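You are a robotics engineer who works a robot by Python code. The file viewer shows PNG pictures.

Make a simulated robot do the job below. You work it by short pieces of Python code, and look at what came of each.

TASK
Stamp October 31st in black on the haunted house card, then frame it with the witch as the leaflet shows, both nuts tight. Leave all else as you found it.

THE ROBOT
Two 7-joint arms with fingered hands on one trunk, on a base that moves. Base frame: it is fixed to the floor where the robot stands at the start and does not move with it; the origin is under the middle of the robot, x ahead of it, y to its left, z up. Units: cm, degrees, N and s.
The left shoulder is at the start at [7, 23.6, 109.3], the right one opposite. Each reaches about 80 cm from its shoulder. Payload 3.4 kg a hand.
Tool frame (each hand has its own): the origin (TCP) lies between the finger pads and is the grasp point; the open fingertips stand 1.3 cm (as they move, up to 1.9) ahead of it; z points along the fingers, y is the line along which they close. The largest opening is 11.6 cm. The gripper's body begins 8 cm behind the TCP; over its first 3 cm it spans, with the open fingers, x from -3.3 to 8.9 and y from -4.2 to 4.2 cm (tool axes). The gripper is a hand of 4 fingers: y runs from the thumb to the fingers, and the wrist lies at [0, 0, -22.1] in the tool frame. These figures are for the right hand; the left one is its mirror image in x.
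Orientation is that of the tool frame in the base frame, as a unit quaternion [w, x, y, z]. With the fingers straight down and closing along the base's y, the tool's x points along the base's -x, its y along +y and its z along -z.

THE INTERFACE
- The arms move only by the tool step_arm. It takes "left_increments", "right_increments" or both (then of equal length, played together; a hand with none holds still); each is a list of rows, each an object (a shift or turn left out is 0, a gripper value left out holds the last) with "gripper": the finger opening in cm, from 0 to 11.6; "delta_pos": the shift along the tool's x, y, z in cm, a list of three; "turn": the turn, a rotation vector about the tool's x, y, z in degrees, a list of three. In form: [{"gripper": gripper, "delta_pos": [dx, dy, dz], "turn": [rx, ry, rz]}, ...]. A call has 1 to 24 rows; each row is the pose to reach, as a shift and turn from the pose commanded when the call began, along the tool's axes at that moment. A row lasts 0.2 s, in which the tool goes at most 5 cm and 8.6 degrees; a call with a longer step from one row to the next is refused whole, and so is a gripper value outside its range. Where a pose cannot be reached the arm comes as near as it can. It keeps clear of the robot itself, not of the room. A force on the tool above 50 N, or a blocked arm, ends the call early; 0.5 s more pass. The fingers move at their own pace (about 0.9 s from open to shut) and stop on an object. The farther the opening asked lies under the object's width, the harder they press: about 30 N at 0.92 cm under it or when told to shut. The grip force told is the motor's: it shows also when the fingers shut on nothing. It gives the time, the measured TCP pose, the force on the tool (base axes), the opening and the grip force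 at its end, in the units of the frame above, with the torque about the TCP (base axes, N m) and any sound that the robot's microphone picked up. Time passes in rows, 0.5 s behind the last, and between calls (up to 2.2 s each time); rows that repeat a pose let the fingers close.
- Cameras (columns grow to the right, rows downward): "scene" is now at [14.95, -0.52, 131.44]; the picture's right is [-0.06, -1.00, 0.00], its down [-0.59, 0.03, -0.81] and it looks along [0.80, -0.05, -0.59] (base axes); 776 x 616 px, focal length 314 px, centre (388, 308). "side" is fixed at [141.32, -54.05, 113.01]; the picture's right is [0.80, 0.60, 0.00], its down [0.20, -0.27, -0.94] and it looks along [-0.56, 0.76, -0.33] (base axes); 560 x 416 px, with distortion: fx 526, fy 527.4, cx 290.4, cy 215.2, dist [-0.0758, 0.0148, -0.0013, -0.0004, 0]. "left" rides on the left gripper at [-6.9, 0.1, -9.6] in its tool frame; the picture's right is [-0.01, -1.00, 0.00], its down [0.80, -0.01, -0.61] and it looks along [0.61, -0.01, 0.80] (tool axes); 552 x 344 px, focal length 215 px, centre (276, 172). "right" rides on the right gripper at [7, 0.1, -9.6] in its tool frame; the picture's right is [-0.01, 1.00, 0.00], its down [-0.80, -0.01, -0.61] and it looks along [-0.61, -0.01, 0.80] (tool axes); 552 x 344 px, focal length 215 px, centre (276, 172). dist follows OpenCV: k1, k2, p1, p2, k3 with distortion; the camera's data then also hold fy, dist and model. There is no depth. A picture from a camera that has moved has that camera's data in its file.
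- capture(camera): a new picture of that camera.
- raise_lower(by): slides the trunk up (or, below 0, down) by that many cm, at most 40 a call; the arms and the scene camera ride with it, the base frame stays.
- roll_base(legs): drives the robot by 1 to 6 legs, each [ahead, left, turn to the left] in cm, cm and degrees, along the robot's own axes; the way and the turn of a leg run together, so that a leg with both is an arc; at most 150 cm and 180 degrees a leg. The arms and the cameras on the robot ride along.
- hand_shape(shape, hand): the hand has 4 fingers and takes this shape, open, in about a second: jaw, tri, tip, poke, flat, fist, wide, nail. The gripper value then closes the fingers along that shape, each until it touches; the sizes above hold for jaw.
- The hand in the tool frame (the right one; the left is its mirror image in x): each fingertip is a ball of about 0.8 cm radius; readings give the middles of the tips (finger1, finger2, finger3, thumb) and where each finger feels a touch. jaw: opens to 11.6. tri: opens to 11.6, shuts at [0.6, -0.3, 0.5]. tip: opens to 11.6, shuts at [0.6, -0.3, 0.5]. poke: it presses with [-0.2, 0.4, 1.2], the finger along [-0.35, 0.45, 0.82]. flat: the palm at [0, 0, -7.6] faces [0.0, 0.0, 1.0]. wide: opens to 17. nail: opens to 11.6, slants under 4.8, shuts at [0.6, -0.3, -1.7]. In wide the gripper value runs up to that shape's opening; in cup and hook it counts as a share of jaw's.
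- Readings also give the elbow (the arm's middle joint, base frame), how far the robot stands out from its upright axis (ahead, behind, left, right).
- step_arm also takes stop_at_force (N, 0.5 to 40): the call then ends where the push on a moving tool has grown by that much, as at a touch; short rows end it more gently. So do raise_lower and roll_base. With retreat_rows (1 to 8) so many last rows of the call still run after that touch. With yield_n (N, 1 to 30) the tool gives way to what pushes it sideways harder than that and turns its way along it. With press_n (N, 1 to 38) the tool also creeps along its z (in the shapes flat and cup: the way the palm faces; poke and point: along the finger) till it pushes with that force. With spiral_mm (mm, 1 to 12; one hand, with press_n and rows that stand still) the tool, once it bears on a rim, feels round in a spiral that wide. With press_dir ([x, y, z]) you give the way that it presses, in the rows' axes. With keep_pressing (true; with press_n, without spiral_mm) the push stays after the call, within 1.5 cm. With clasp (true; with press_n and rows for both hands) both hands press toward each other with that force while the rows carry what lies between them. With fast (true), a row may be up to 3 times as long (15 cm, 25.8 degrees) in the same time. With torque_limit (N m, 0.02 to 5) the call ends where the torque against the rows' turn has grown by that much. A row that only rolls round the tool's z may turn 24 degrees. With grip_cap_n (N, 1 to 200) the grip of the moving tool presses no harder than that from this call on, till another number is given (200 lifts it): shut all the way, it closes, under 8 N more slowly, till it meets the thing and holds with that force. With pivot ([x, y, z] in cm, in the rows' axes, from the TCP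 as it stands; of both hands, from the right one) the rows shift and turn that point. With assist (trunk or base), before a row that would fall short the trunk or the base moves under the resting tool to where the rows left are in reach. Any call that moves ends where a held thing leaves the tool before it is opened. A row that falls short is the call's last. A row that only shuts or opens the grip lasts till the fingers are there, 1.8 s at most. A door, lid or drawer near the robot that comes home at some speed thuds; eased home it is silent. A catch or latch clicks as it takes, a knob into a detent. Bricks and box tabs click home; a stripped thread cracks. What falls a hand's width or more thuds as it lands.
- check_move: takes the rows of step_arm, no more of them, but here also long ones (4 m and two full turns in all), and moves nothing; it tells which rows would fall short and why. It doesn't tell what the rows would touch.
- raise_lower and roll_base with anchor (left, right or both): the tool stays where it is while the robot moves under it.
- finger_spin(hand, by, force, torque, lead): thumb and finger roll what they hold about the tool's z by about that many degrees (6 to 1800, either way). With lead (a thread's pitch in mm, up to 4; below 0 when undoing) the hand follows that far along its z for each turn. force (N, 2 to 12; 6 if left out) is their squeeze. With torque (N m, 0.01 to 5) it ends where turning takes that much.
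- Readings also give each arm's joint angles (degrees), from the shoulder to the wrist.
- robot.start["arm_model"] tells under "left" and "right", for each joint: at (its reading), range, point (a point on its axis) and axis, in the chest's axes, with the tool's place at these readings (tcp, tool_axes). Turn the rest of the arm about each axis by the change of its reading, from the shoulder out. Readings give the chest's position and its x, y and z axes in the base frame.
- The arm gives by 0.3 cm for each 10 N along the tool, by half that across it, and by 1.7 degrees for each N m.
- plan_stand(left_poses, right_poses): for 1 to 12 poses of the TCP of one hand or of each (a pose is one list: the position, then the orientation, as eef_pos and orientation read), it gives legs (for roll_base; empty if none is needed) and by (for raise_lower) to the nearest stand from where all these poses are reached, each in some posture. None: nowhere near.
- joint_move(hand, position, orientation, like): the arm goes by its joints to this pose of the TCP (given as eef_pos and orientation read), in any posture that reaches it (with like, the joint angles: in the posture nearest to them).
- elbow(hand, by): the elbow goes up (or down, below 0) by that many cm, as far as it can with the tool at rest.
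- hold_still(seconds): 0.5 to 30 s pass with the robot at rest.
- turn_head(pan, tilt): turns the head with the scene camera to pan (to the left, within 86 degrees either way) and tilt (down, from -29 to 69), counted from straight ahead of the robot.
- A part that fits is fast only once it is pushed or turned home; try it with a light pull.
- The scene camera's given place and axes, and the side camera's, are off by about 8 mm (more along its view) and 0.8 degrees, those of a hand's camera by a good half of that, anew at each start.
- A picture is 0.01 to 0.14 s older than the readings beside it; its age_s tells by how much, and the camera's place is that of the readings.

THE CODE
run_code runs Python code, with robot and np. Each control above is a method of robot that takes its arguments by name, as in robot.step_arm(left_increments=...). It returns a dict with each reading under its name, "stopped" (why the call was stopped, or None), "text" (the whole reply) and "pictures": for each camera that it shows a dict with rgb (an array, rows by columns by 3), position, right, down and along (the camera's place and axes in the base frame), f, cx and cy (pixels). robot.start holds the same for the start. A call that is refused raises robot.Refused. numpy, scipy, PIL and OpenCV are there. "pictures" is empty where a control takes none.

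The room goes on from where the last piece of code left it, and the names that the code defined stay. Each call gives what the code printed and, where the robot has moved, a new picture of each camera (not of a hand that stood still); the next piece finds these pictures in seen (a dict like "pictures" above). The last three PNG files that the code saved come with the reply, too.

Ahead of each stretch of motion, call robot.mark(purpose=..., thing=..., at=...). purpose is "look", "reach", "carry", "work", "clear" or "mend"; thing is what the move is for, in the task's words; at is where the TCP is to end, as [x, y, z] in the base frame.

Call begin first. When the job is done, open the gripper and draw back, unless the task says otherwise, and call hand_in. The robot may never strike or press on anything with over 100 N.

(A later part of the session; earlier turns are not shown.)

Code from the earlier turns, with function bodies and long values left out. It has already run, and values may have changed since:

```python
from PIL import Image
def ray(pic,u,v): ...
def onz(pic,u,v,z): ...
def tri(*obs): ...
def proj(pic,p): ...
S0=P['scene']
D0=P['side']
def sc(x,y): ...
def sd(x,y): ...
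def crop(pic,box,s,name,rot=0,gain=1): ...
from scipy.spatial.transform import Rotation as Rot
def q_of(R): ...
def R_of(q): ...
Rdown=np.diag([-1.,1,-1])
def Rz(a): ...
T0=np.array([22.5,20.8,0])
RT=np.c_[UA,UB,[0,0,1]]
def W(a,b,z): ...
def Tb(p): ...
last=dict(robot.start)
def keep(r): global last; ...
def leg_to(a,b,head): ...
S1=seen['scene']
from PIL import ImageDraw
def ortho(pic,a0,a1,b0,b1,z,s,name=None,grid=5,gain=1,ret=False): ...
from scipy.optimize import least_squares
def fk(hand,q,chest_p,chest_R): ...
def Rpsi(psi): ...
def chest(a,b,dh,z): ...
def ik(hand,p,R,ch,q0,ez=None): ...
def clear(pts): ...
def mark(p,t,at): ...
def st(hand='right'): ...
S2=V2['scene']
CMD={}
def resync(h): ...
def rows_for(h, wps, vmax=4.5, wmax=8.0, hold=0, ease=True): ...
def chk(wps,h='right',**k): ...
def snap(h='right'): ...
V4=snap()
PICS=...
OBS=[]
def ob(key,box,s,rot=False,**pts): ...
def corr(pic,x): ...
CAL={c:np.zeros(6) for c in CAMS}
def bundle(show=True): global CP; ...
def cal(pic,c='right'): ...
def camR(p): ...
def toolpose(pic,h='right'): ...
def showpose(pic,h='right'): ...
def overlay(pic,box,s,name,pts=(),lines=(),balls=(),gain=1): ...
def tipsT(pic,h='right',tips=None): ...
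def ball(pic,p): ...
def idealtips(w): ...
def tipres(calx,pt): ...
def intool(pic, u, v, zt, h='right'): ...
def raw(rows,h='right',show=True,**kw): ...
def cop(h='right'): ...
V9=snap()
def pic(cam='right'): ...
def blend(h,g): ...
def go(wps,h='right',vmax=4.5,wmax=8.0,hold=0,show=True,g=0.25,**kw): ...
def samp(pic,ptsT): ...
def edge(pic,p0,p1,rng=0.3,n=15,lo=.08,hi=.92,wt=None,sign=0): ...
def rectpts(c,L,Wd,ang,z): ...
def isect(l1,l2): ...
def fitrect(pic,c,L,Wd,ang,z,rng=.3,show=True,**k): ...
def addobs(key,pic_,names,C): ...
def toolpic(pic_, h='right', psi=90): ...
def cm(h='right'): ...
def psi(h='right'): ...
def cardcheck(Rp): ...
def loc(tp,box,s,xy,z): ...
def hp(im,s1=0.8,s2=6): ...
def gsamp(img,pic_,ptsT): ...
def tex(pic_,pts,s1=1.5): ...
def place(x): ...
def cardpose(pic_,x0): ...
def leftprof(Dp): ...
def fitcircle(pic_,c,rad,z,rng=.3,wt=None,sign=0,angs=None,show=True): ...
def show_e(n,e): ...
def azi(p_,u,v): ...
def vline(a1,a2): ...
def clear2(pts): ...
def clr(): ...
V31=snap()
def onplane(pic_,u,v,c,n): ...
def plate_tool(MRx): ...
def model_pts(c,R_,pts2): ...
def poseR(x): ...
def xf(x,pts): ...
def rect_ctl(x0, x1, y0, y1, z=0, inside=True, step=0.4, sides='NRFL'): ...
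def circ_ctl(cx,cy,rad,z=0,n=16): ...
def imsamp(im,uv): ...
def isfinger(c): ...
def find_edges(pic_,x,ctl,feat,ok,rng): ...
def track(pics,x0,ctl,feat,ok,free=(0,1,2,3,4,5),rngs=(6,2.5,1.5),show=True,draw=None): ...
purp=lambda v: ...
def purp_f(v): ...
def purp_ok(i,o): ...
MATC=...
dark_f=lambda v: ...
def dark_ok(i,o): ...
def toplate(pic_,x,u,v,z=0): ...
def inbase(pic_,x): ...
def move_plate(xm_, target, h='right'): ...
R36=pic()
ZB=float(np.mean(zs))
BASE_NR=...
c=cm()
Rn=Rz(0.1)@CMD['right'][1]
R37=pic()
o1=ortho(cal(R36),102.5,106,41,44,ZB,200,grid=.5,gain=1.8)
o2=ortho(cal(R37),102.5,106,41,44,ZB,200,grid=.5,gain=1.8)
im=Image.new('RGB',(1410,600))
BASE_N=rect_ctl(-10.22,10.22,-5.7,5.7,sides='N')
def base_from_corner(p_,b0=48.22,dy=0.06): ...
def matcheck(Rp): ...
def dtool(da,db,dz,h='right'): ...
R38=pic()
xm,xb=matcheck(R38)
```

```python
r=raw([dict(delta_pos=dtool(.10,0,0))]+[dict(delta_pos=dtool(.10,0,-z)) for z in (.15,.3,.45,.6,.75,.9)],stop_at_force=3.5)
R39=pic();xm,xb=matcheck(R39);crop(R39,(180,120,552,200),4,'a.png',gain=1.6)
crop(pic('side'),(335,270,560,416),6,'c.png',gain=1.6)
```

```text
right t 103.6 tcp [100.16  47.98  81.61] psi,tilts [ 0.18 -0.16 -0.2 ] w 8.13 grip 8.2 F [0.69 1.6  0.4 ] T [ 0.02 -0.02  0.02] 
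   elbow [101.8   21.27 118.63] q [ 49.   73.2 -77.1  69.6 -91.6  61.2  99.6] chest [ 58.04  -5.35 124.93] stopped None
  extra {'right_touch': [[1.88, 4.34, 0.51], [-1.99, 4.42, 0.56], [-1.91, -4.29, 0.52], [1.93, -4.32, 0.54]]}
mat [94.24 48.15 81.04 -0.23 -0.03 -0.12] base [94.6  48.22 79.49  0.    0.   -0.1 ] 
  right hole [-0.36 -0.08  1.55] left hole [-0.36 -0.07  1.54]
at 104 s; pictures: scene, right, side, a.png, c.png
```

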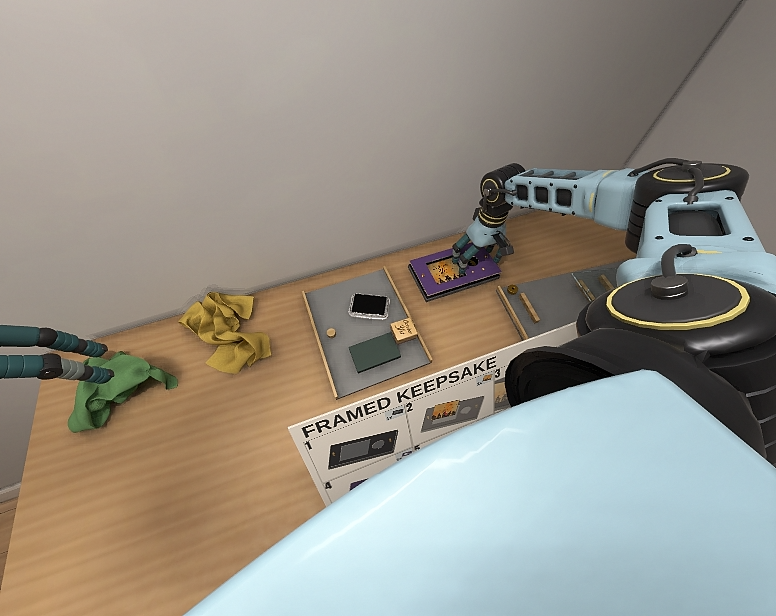

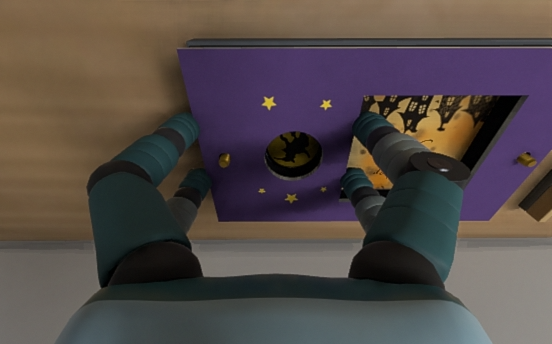

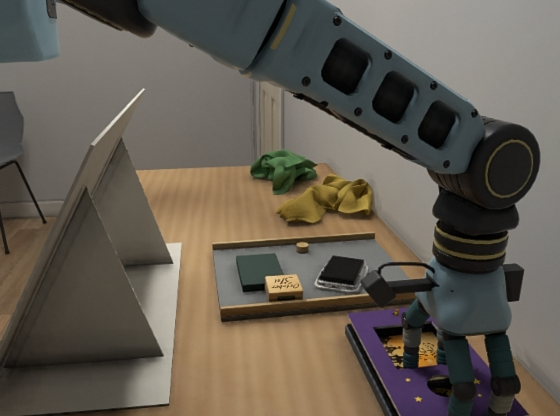

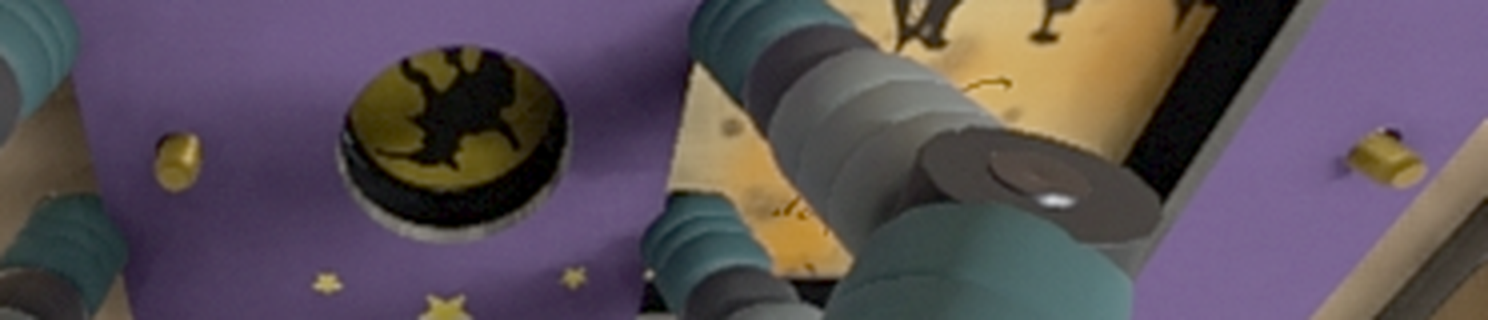

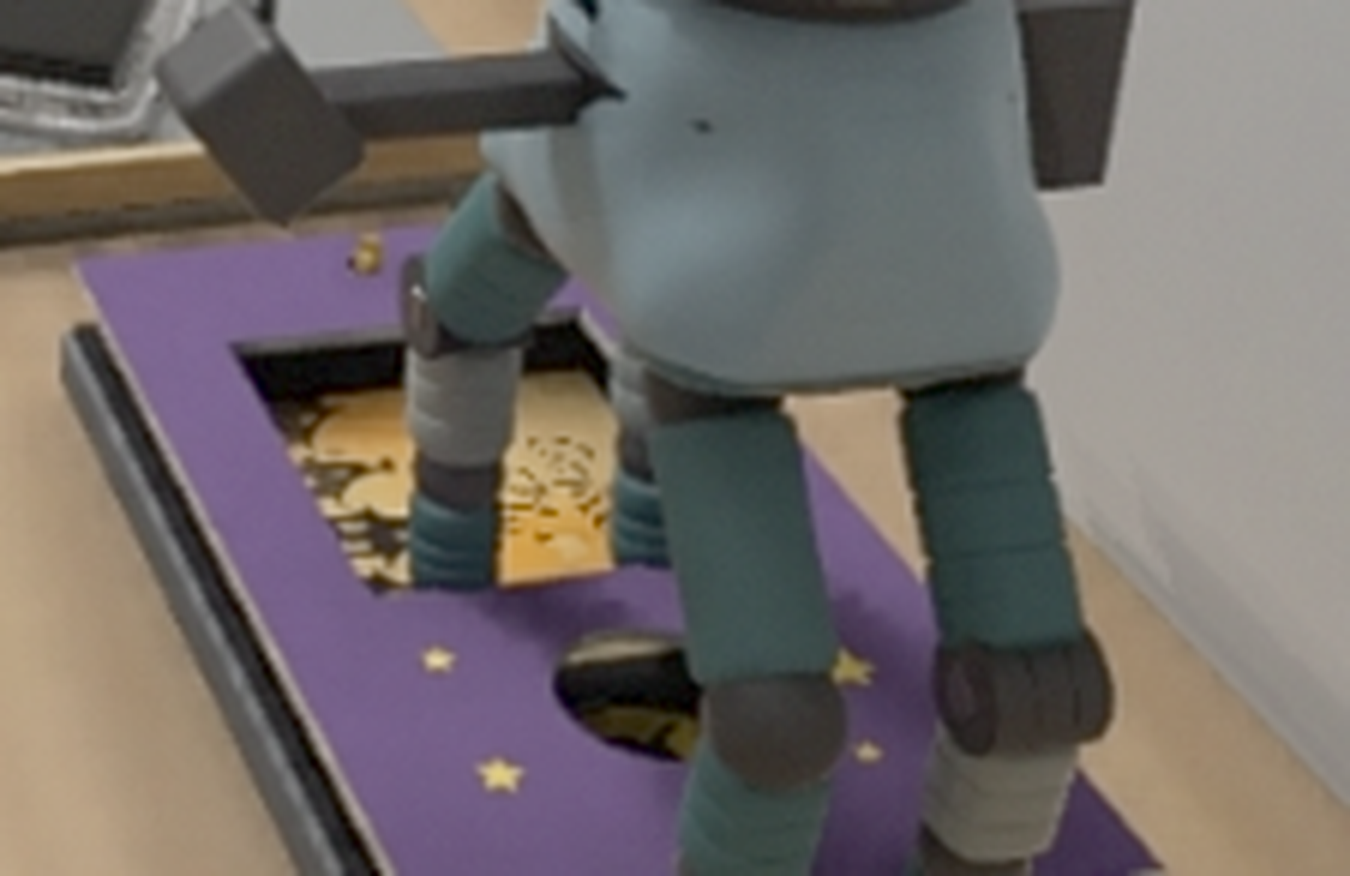

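```python
r=raw([dict(delta_pos=dtool(0,.07,-z)) for z in (.2,.42)],stop_at_force=3.5)
mark('clear','purple mat',(100.15,48.1,85))
r=raw([dict(gripper=9.7),dict(gripper=9.7),dict(gripper=9.8,delta_pos=[0,0,-1.5]),dict(gripper=9.8,delta_pos=[0,0,-4.0])])
R40=pic();xm=track([cal(R40)],[94.3,48.2,79.7,0,0,-.15],MATC,purp_f,purp_ok)
crop(R40,(150,0,552,200),3.5,'a.png',gain=1.6)
crop(pic('side'),(335,290,560,416),6,'c.png',gain=1.6)
```

```text
right t 104.5 tcp [100.04  48.19  81.13] psi,tilts [ 0.03 -0.22 -0.35] w 8.23 grip 8.4 F [0.09 0.63 0.7 ] T [ 0.01 -0.02 -0.01] 
   elbow [101.5   21.31 118.08] q [ 48.8  72.4 -77.2  68.6 -91.6  60.9  99.4] chest [ 58.04  -5.36 124.93] stopped None
  extra {'right_touch': [[1.83, 4.38, 0.48], [-1.9, 4.38, 0.49], [-1.81, -4.43, 0.47], [1.92, -4.27, 0.56]]}
right t 106.6 tcp [100.09  48.12  85.22] psi,tilts [ 0.03 -0.22 -0.35] w 9.8 grip 0.1 F [ 0.49 -0.09 -0.7 ] T [0.04 0.01 0.03] 
   elbow [102.55  20.1  120.2 ] q [ 51.5  77.1 -75.3  74.8 -92.1  65.8 101.2] chest [ 58.04  -5.36 124.93] stopped None
pose [94.34 48.28 79.8  -0.31  0.29  0.1 ] n 204 inl 145 mad 0.22
at 107 s; pictures: scene, right, side, a.png, c.png
```

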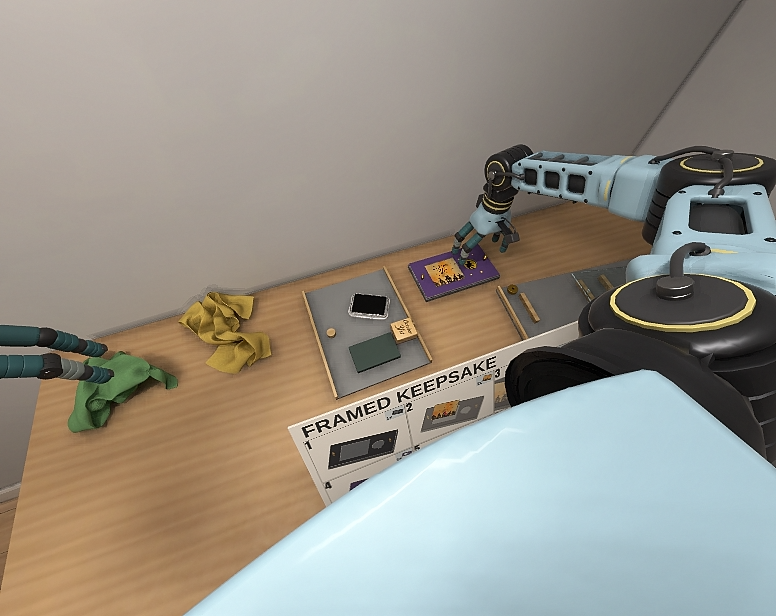

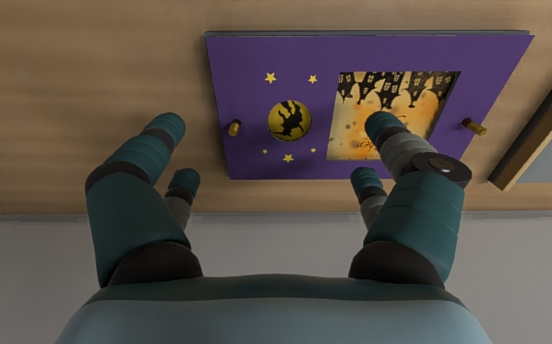

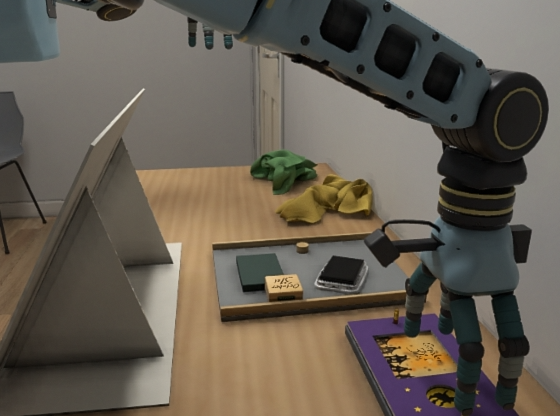

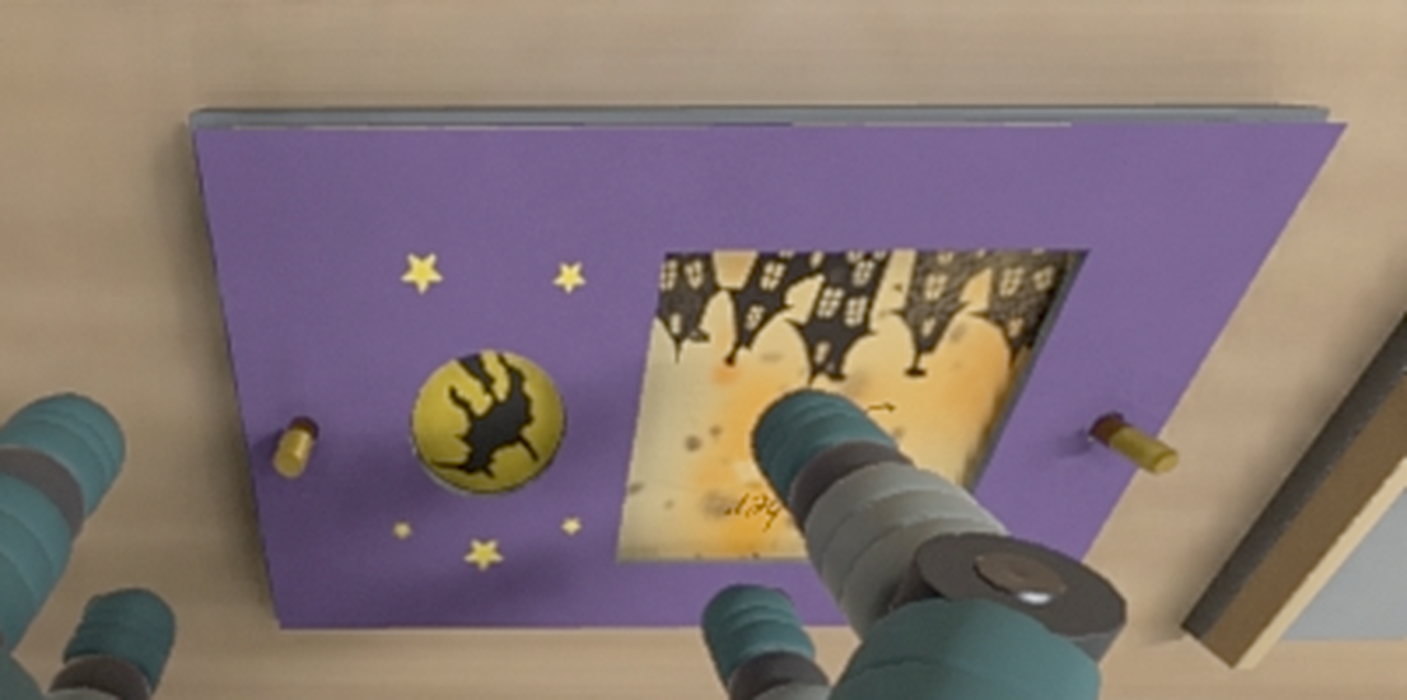

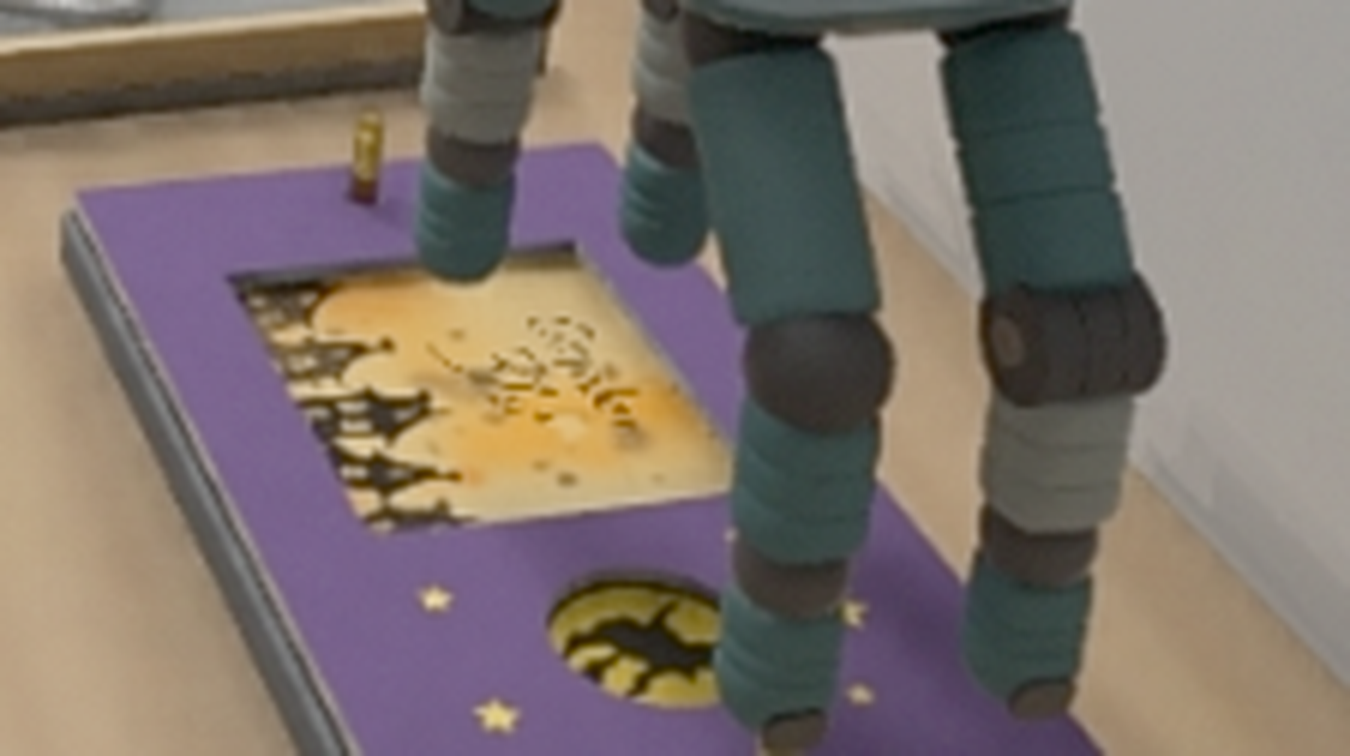

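```python
CMD['right']=[W(100.1,48.13,85.2),RT@Rot.from_euler('ZYX',[0.1,-0.2,-0.3],degrees=True).as_matrix()@Rz(90)@Rdown,9.8]
mark('reach','clear pane',(133,28.3,91))
r=go([((103,44,89),15,10.5),((122.5,25.8,91),82.4,11.6)],grip_cap_n=200);print(clr())
def drive(a,b,head,**k):
    x0,y0,h0=last['robot x, y, heading']
    r=keep(robot.roll_base(legs=[leg_to(a,b,head)],**k))
    x1,y1,h1=last['robot x, y, heading'];print('base',Tb([x1,y1,0]),h1-47,r['stopped'],r.get('cut short'))
    for h in('left','right'): resync(h)
    return r
print(last['robot x, y, heading'],Tb(last['robot x, y, heading'][:2]+[0]))
r=drive(68.5,-3.5,61.5)
r=keep(robot.hand_shape(shape='wide',hand='right'));CMD['right'][2]=last['right_width'];st();print(clr(),last['right_fingertips'])
R41=pic();showpose(R41);crop(R41,(100,0,450,200),4,'a.png',gain=1.3)
```

```text
right t 109.4 tcp [122.27  25.77  90.89] psi,tilts [82.59  0.24  0.52] w 11.41 grip 0.1 F [-0.15 -0.14  0.2 ] T [-0.03  0.06  0.01] 
   elbow [106.2    6.36 130.06] q [ 52.5 114.6 -98.5  77.1 -60.3  54.2 -26.9] chest [ 58.18  -5.73 124.79] stopped None
leaflet 23.4 shelf 15.3
[60.84, -23.32, 61.3] [58.13 -6.12  0.  ]
base [68.5 -3.   0. ] 14.600000000000001 None None
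right t 112.0 tcp [132.67  28.68  90.94] psi,tilts [82.69  0.2   0.16] w 16.92 grip 0.1 F [ 0.57 -0.02  0.6 ] T [0.01 0.01 0.  ] 
   elbow [116.38   8.85 129.83] q [ 52.3 114.8 -98.3  77.5 -60.7  53.8 -26.5] chest [ 68.57  -3.05 124.89] stopped None
leaflet 22.2 shelf 10.5 [[1.94, 9.32, -1.19], [-1.93, 9.32, -1.22], [-1.94, -9.42, -1.26], [1.92, -9.45, -1.29]]
pic pose [132.82  28.69  90.96] [82.91  0.22  0.09]
at 112 s; pictures: scene, right, left, side, a.png
```

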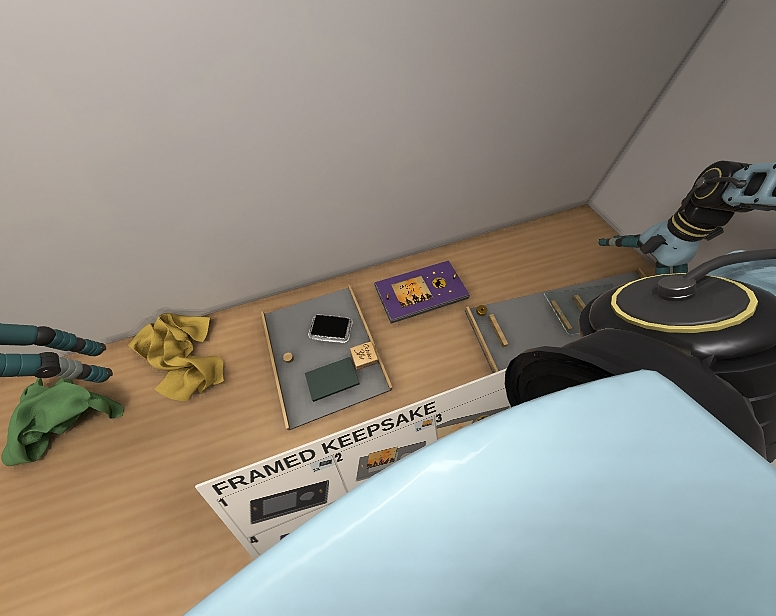

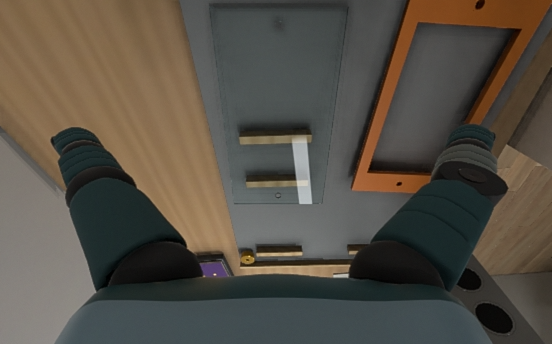

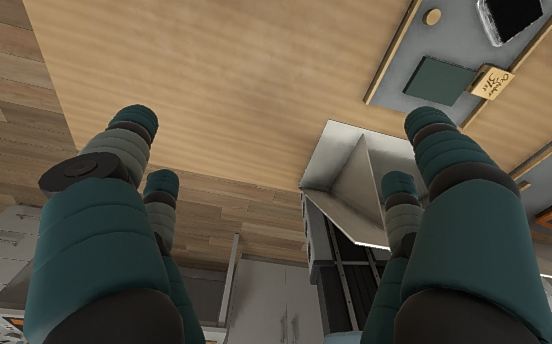

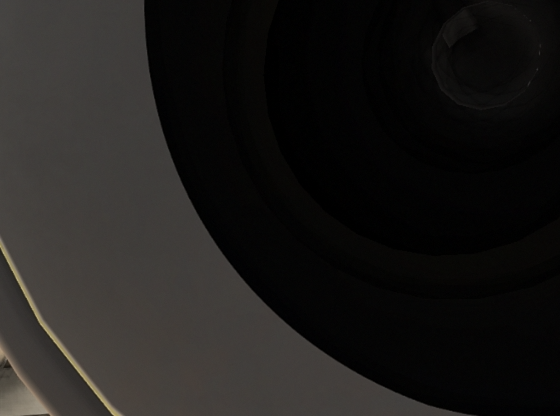

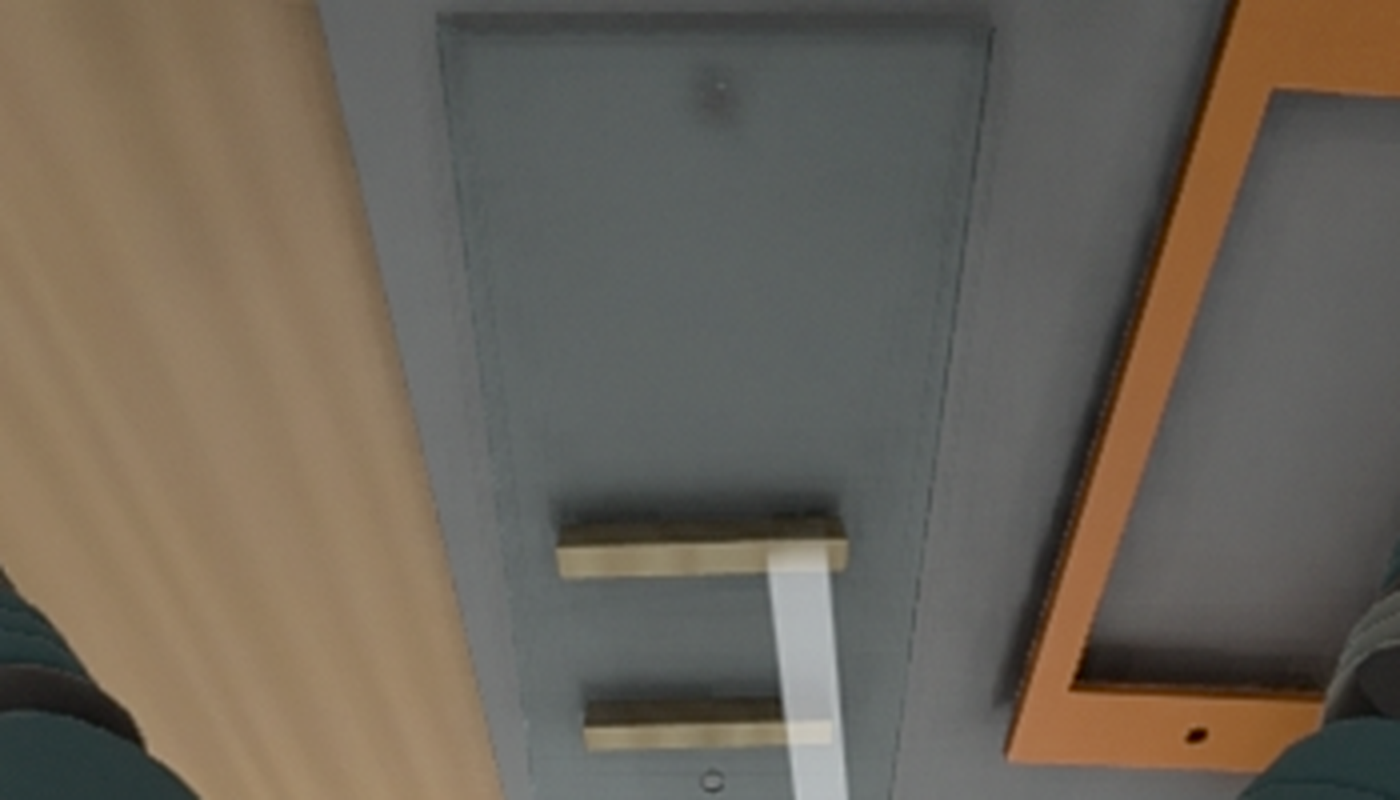

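```python
cp=np.array(D0['position'])
for n,p_ in (('S0',S0),('S1',S1),('S2',S2),('S4',V4['scene']),('S21',V31['scene']),('S9',V9['scene'])): print(n,proj(cal(p_,'scene'),cp))
uv=proj(cal(V9['scene'],'scene'),cp)[0]
ims=[]
for p_ in (S0,S2,V4['scene'],V9['scene']):
    u,v=proj(cal(p_,'scene'),cp)[0];im=Image.fromarray(p_['rgb']).crop((int(u)-45,int(v)-45,int(u)+45,int(v)+45)).resize((300,300));ImageDraw.Draw(im).ellipse([143,143,157,157],outline=(255,0,0));ims.append(im)
im=Image.new('RGB',(1200,300));[im.paste(k,(300*i,0)) for i,k in enumerate(ims)];im.save('a.png')
crop(R41,(200,150,440,275),6,'b.png',gain=1.3)
```

```text
S0 [[512.92 138.35]]
S1 [[740.33 301.29]]
S2 [[801.68 162.77]]
S4 [[802.23 161.52]]
S21 [[799.73 162.89]]
S9 [[801.21 162.88]]
at 112 s; pictures: a.png, b.png
```

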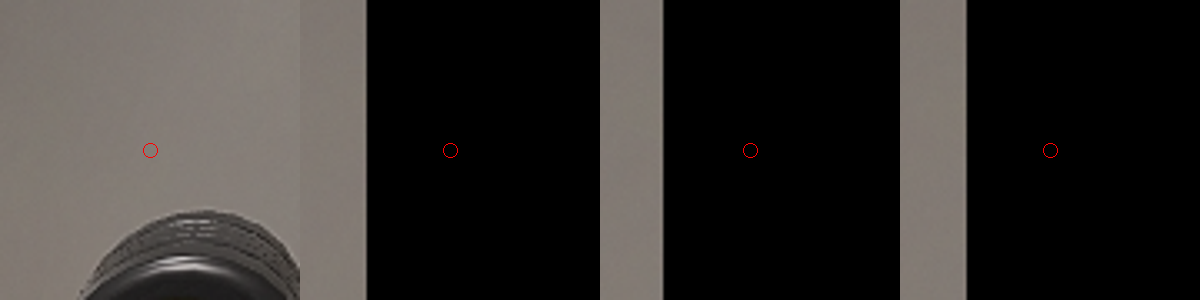

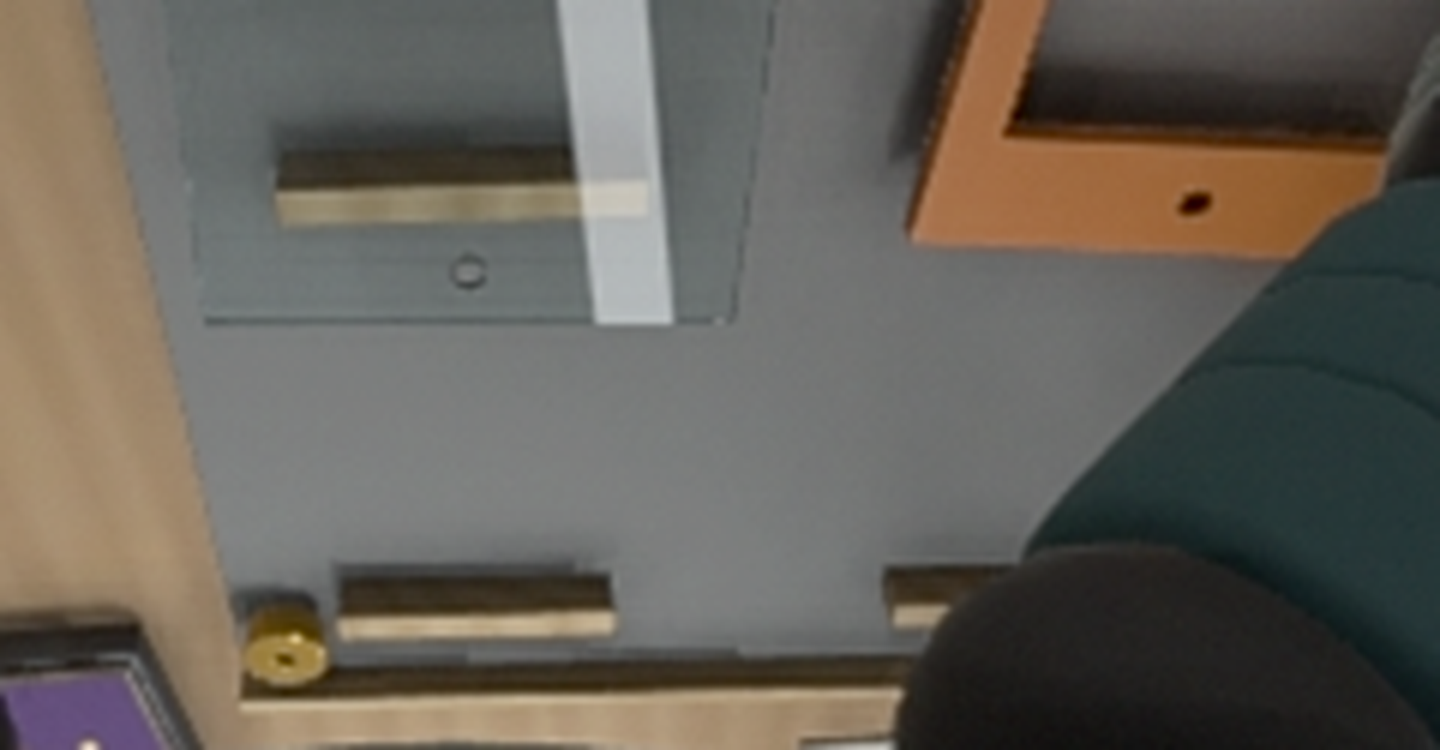

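```python
PICS['R41']=(R41,'right')
ob('R41',(200,150),6,gFL=(205,322),gNL=(733,323),ghL=(469,272),oFL=(913,243),ohL=(1194,203),nut1=(285,659),b1F=(341,625))
ob('R41',(100,0),4,gFR=(438,27),gNR=(994,28),b4F=(558,562),b4N=(848,553),b3F=(586,738),b3N=(833,731))
ob('R41',(0,0),1,ohR=(480.5,4.8))
CAL0={k:v.copy() for k,v in CAL.items()}
bundle()
def rigid(model,x0):
    O=[o for o in OBS if o[1] in model]
    def f(x): return np.concatenate([(proj(CP[o[0]],T0+RT@xf(x,list(model[o[1]])+[0]))[0]-o[2:4]) for o in O])
    s=least_squares(f,x0,loss='soft_l1',f_scale=.5);print(s.x,[(o[0],o[1],d.round(1).tolist()) for o,d in zip(O,s.fun.reshape(-1,2)) if abs(d).max()>1]);return s.x
def pm(k): return {k+'FL':(-10.22,5.7),k+'FR':(10.22,5.7),k+'NL':(-10.22,-5.7),k+'NR':(10.22,-5.7),k+'hL':(-8.92,0),k+'hR':(8.92,0)}
xg=rigid(pm('g'),[129.8,28.7,80.1,0,7.6,-7.6]);xo=rigid(pm('o'),[129,13.5,80,0,4,-11])
```

```text
right [-0.01  0.44 -0.6   0.18  0.19  0.01] +- [0.04 0.05 0.08 0.11 0.1  0.09]
scene [ 0.06 -0.34  0.48 -0.33  0.42 -0.12] +- [0.15 0.22 0.15 0.18 0.14 0.12]
side [-0.   -0.23  0.32 -0.21 -0.66 -0.48] +- [0.2  0.21 0.21 0.18 0.17 0.21]
D rms 0.20 []
R1 rms 0.42 [('gFR', array([-0.1, -1.8]))]
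R11 rms 0.23 []
R2 rms 0.26 []
R20 rms 0.05 []
R3 rms 0.24 []
R31 rms 0.25 []
R32 rms 0.07 []
R4 rms 0.23 []
R41 rms 0.18 []
R5 rms 0.21 []
R6 rms 0.27 []
R7 rms 0.03 []
R8 rms 0.03 []
R9 rms 0.11 []
S1 rms 0.26 []
S2 rms 0.23 []
S31 rms 0.27 []
b1F [106.4   35.56  79.97]; b2N [103.8   11.66  80.02]; b3F [122.34  33.83  80.05]; b3N [121.5   25.94  80.08]; b4F [128.69  33.19  80.02]; b4N [127.89  25.26  80.04]; b5F [144.8   31.56  79.99]; cFL [62.75 38.03 79.89]; cFR [71.48 38.2  79.87]; cNL [62.79 30.14 79.83]; cNR [71.6  30.35 79.77]; fFL [84.07 53.89 79.38]; fFR [104.61  53.87  79.39]; fNL [84.02 42.48 79.25]; gFL [120.46  35.66  81.4 ]; gFR [140.55  33.09  78.81]; gNL [118.96  24.43  81.51]; gNR [139.03  21.76  78.95]; ghL [120.96  29.88  81.24]; ghR [138.54  27.5   78.95]; kFL [87.32 52.14 79.27]; kFR [96.12 52.07 79.38]; kNL [87.34 44.2  79.26]; kNR [96.13 44.14 79.37]; knob [59.8  41.6  79.77]; mFL [103.94  33.88  80.73]; mFR [115.1   32.86  78.92]; mNL [102.12  13.51  80.69]; mNR [113.34  12.56  78.86]; mhF [109.4   32.06  79.9 ]; mhN [107.84  14.33  79.88]; ms1 [106.63  30.22  80.29]; ms2 [105.77  28.28  80.44]; ms3 [106.39  26.11  80.3 ]; ms4 [112.41  29.11  79.42]; ms5 [112.06  26.23  79.42]; mw [109.08  28.06  79.81]; nut1 [105.06  37.45  80.12]; nut2 [146.1   18.73  80.09]; oFL [120.07  20.49  80.79]; oFR [140.21  16.68  79.17]; oNL [118.6    9.59  79.92]; ohL [120.31  14.68  80.72]; ohR [137.78  11.36  79.43]; pFL [68.15 49.37 80.24]; pFR [75.01 45.91 79.95]; pNL [65.88 45.12 80.18]; pNR [72.75 41.58 79.78]; r1F [56.4  55.   79.74]; r1N [56.87 27.03 79.62]; r2F [77.76 55.43 79.7 ]; r2N [78.34 27.45 79.69]; sFL [72.81 38.3  80.96]; sFR [77.7  38.24 80.98]; sNL [72.7  33.81 80.97]; sNR [77.62 33.74 80.95]; witch [60.19 51.21 78.72]; 
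[129.74  28.72  80.14  -0.33   7.26  -7.53] [('R31', 'gNR', [-1.0, -0.0]), ('S31', 'gFR', [1.1, 0.0]), ('R1', 'gFR', [-0.2, -1.9])]
[129.05  13.02  80.07  -0.35   4.19 -10.77] [('R31', 'oNL', [-1.6, 6.0])]
at 112 s; pictures: none, as the robot has not moved
```

```python
def plate_tool2(x): return RT@poseR(x)@np.diag([1.,-1,-1])
Rg=plate_tool2(xg)
mark('reach','clear pane',xf(xg,[2.2,0,.55]))
r=go([(xf(xg,[2.2,0,6]),Rg,13.0,2.5),(xf(xg,[2.2,0,3.0]),Rg,12.6,1.5)]);print(clr(),last['right_fingertips'])
R42=pic();showpose(R42)
PL=[(-10.22,-5.7,0),(10.22,-5.7,0),(10.22,5.7,0),(-10.22,5.7,0),(-10.22,-5.7,0)]
overlay(cal(R42),(130,0,430,270),4,'a.png',pts=list(xf(xg,PL))+list(xf(xg,[(8.92,0,0),(-8.92,0,0),(0,5.7,0),(0,-5.7,0),(5,5.7,0),(5,-5.7,0)])),gain=1.2)
```

```text
right t 113.5 tcp [132.31  28.34  82.98] psi,tilts [82.51  0.4   7.03] w 11.69 grip 0.1 F [-0.06  0.21 -0.5 ] T [ 0.02 -0.01 -0.03] 
   elbow [116.8   13.6  125.15] q [  58.8  100.9 -118.7   61.1  -38.6   50.1  -43.2] chest [ 68.61  -3.02 124.89] stopped None
leaflet 21.9 shelf 14.7 [[1.94, 6.66, 0.36], [-1.9, 6.69, 0.37], [-1.85, -6.7, 0.43], [1.99, -7.02, 0.29]]
pic pose [132.27  28.2   83.17] [82.76  0.29  6.99]
at 114 s; pictures: scene, right, side, a.png
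```

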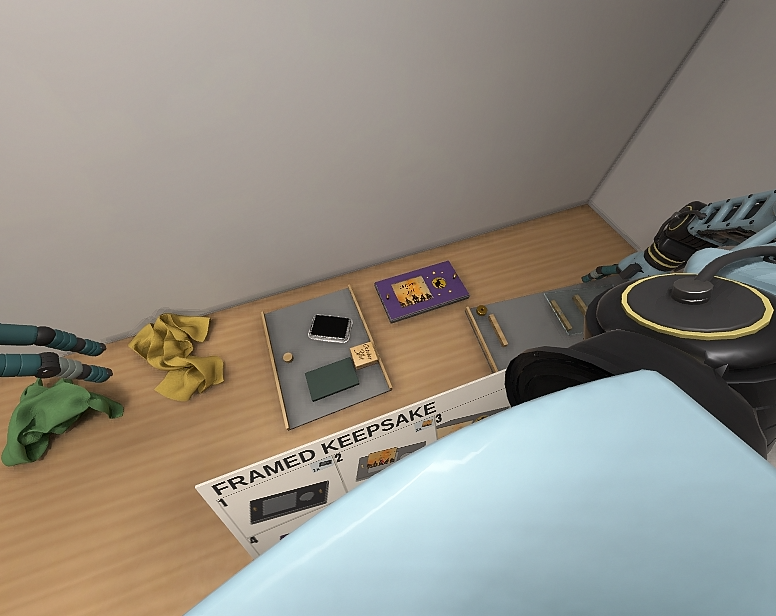

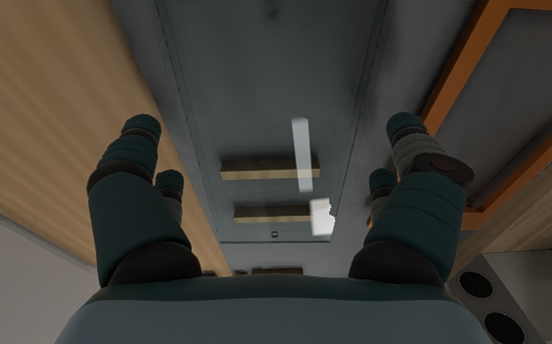

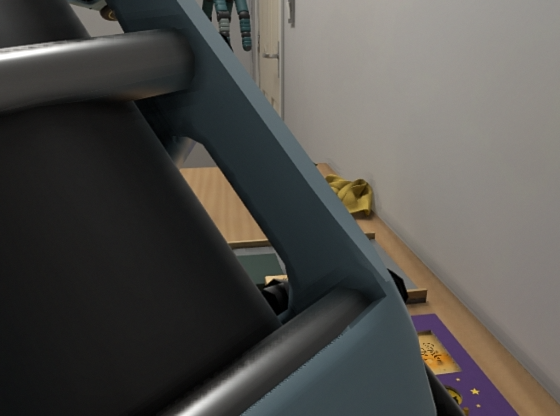

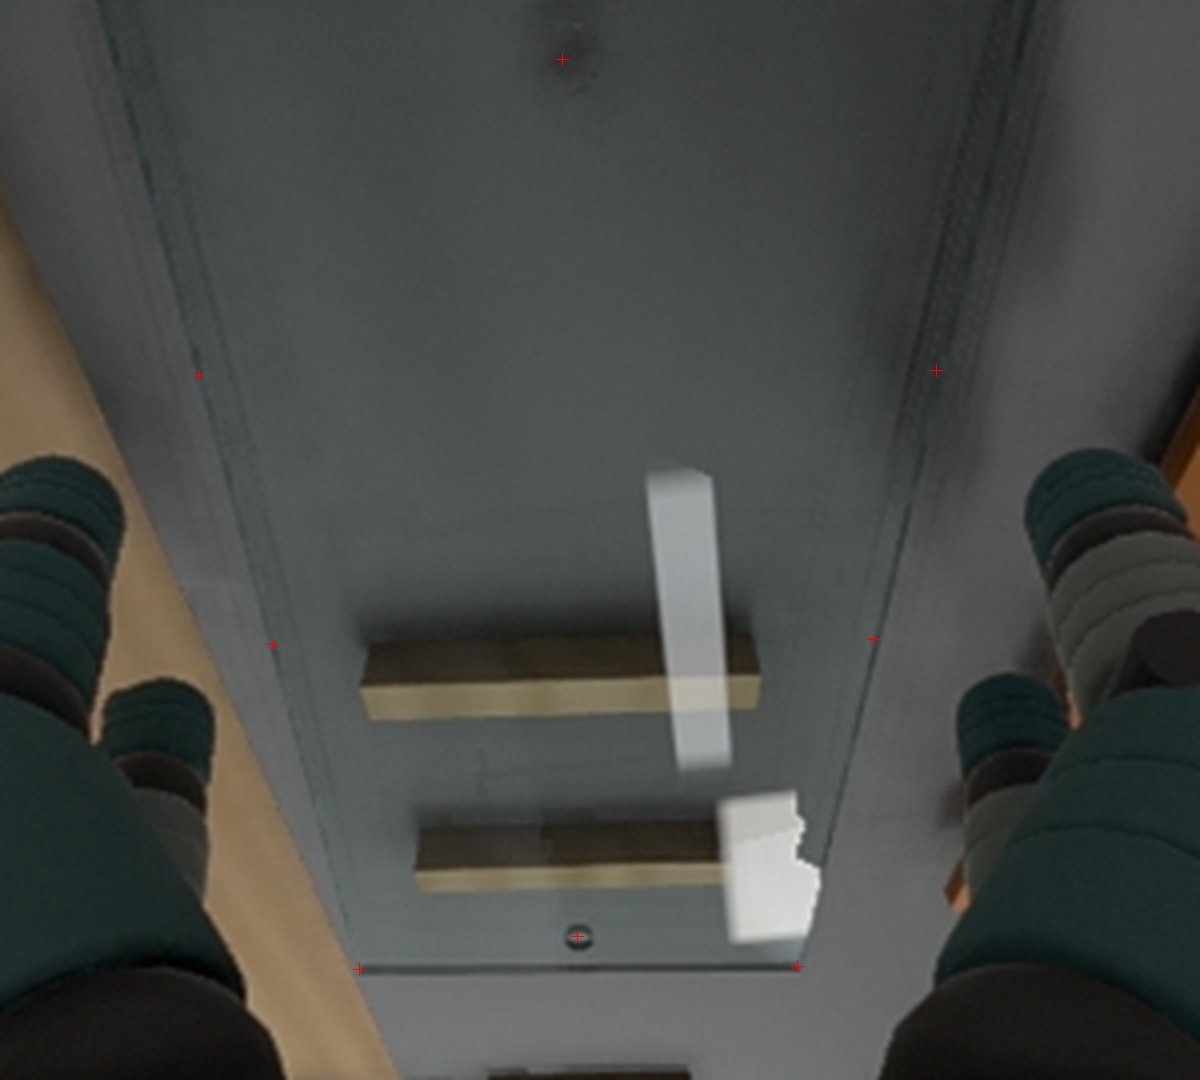

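```python
r=go([(xf(xg,[2.2,0,1.9]),Rg,13.3)],hold=1,g=0);print(last['right_fingertips'],(Tb(last['right_eef_pos'])-xg[:3])@poseR(xg))
if last['right_width']>12.1:
    r=go([(xf(xg,[2.2,0,0.55]),Rg,13.3)],vmax=.3,stop_at_force=2.5,g=0);print(last['right_fingertips'],(Tb(last['right_eef_pos'])-xg[:3])@poseR(xg))
R43=pic();crop(R43,(110,60,450,270),4,'a.png',gain=1.4)
```

```text
right t 114.4 tcp [132.11  28.41  81.77] psi,tilts [82.61  0.35  6.93] w 13.26 grip 0.2 F [ 0.55 -0.59  0.1 ] T [ 0.01  0.01 -0.01] 
   elbow [116.46  14.28 124.42] q [  58.8   98.5 -121.9   59.4  -34.7   48.5  -45.1] chest [ 68.6   -3.03 124.89] stopped None
[[1.94, 7.44, -0.19], [-1.97, 7.44, -0.12], [-1.86, -7.37, 0.05], [1.9, -7.51, 0.04]] [ 2.16 -0.01  1.92]
right t 116.0 tcp [131.99  28.33  80.47] psi,tilts [82.51  0.35  6.93] w 13.26 grip 0.0 F [ 0.93  0.18 -0.9 ] T [-0.04 -0.03  0.02] 
   elbow [116.47  15.54 123.71] q [  58.3   95.6 -125.3   57.2  -29.5   47.1  -47.8] chest [ 68.6   -3.01 124.89] stopped None
[[1.94, 7.44, -0.19], [-1.97, 7.44, -0.12], [-1.86, -7.37, 0.05], [1.9, -7.51, 0.04]] [ 2.22 -0.1   0.61]
at 116 s; pictures: scene, right, side, a.png
```

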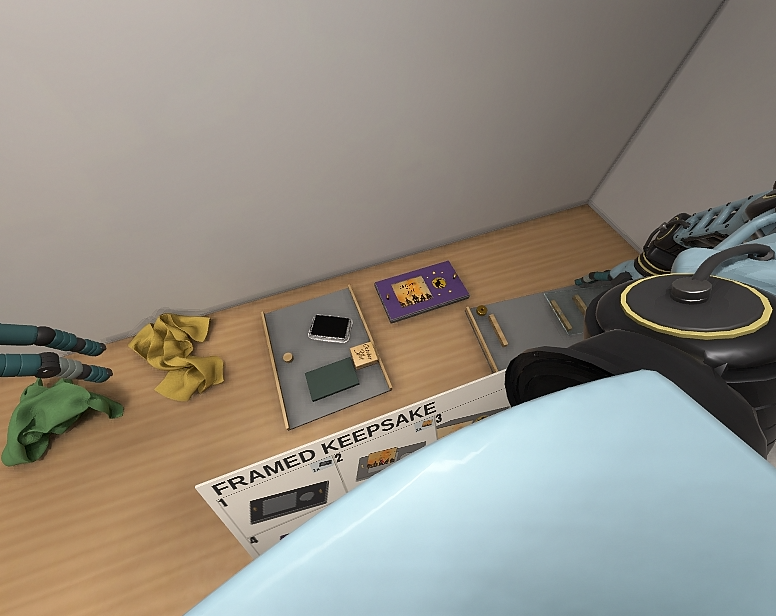

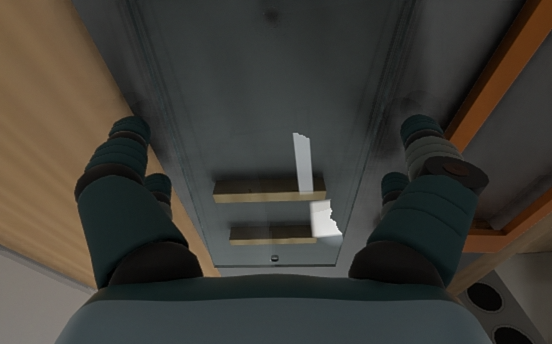

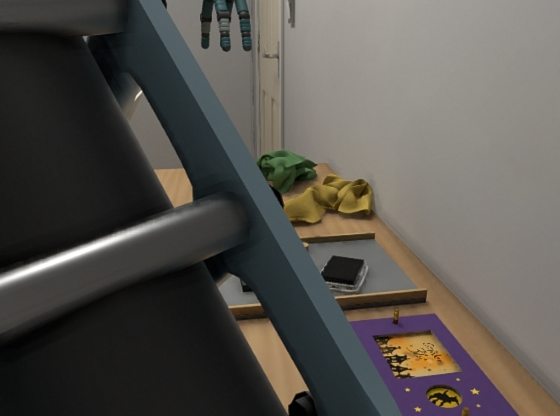

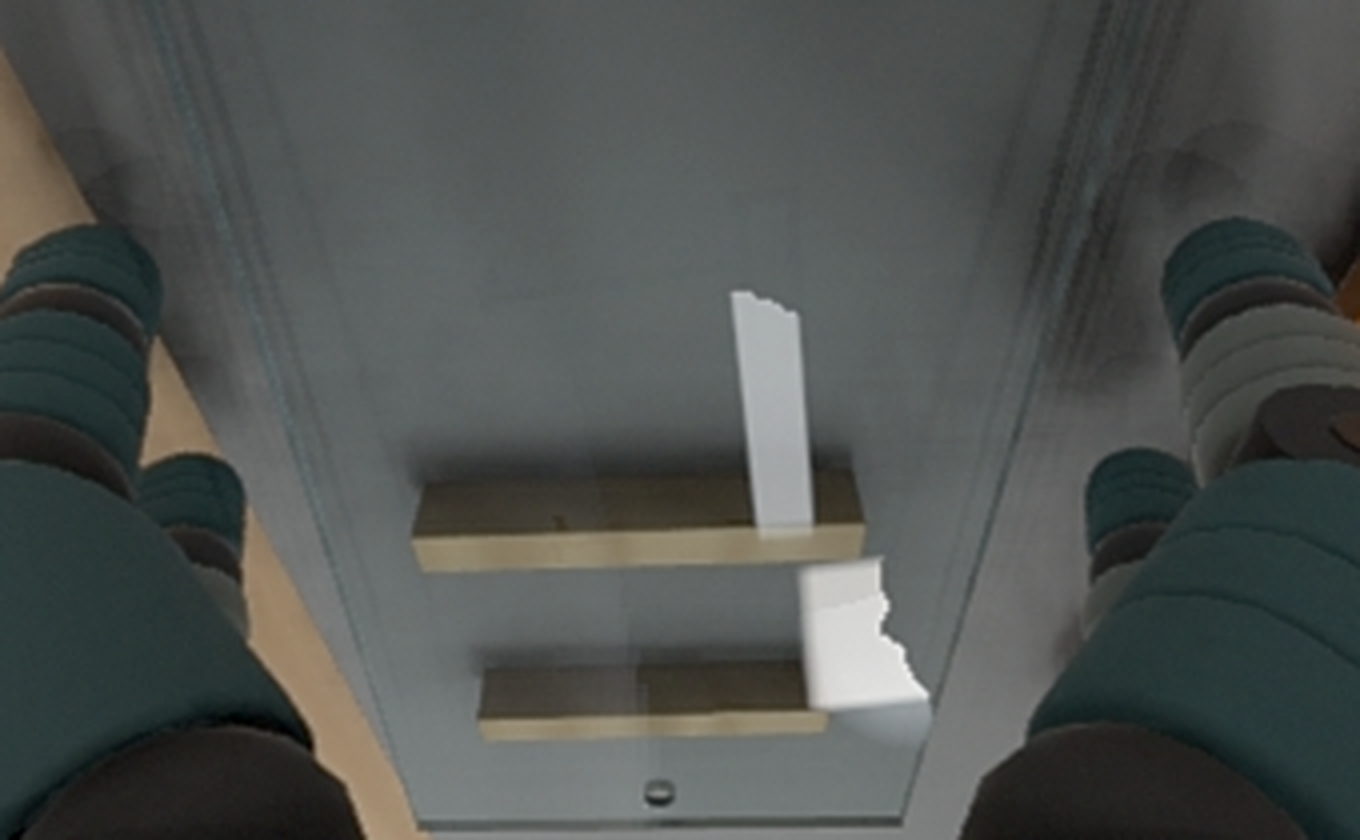

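```python
r=go([(xf(xg,[2.2,0.05,0.42]),Rg,11.9)],g=0,grip_cap_n=10,show=False)
r=go([(xf(xg,[2.2,0.05,0.42]),Rg,10.0)],hold=2,g=0);print(last['right_fingertips'],(Tb(last['right_eef_pos'])-xg[:3])@poseR(xg))
```

```text
right t 117.9 tcp [131.9   28.46  80.44] psi,tilts [82.51  0.35  6.93] w 11.13 grip 10.4 F [ 0.2  -0.22  1.4 ] T [-0.03  0.02 -0.03] 
   elbow [116.38  15.44 123.49] q [  58.2   95.1 -125.6   56.7  -28.8   47.1  -48.1] chest [ 68.57  -3.03 124.89] stopped None
  extra {'right_mean force': [0.22, -0.23, 0.66], 'right_touch': [[1.9, 5.65, 0.43], [-1.81, 5.64, 0.39], [-1.88, -5.72, 0.32], [1.98, -5.73, 0.24]]}
[[1.94, 6.3, 0.53], [-1.92, 6.25, 0.5], [-1.82, -6.27, 0.52], [1.94, -6.38, 0.43]] [2.12 0.02 0.57]
at 118 s; pictures: scene, right, side
```

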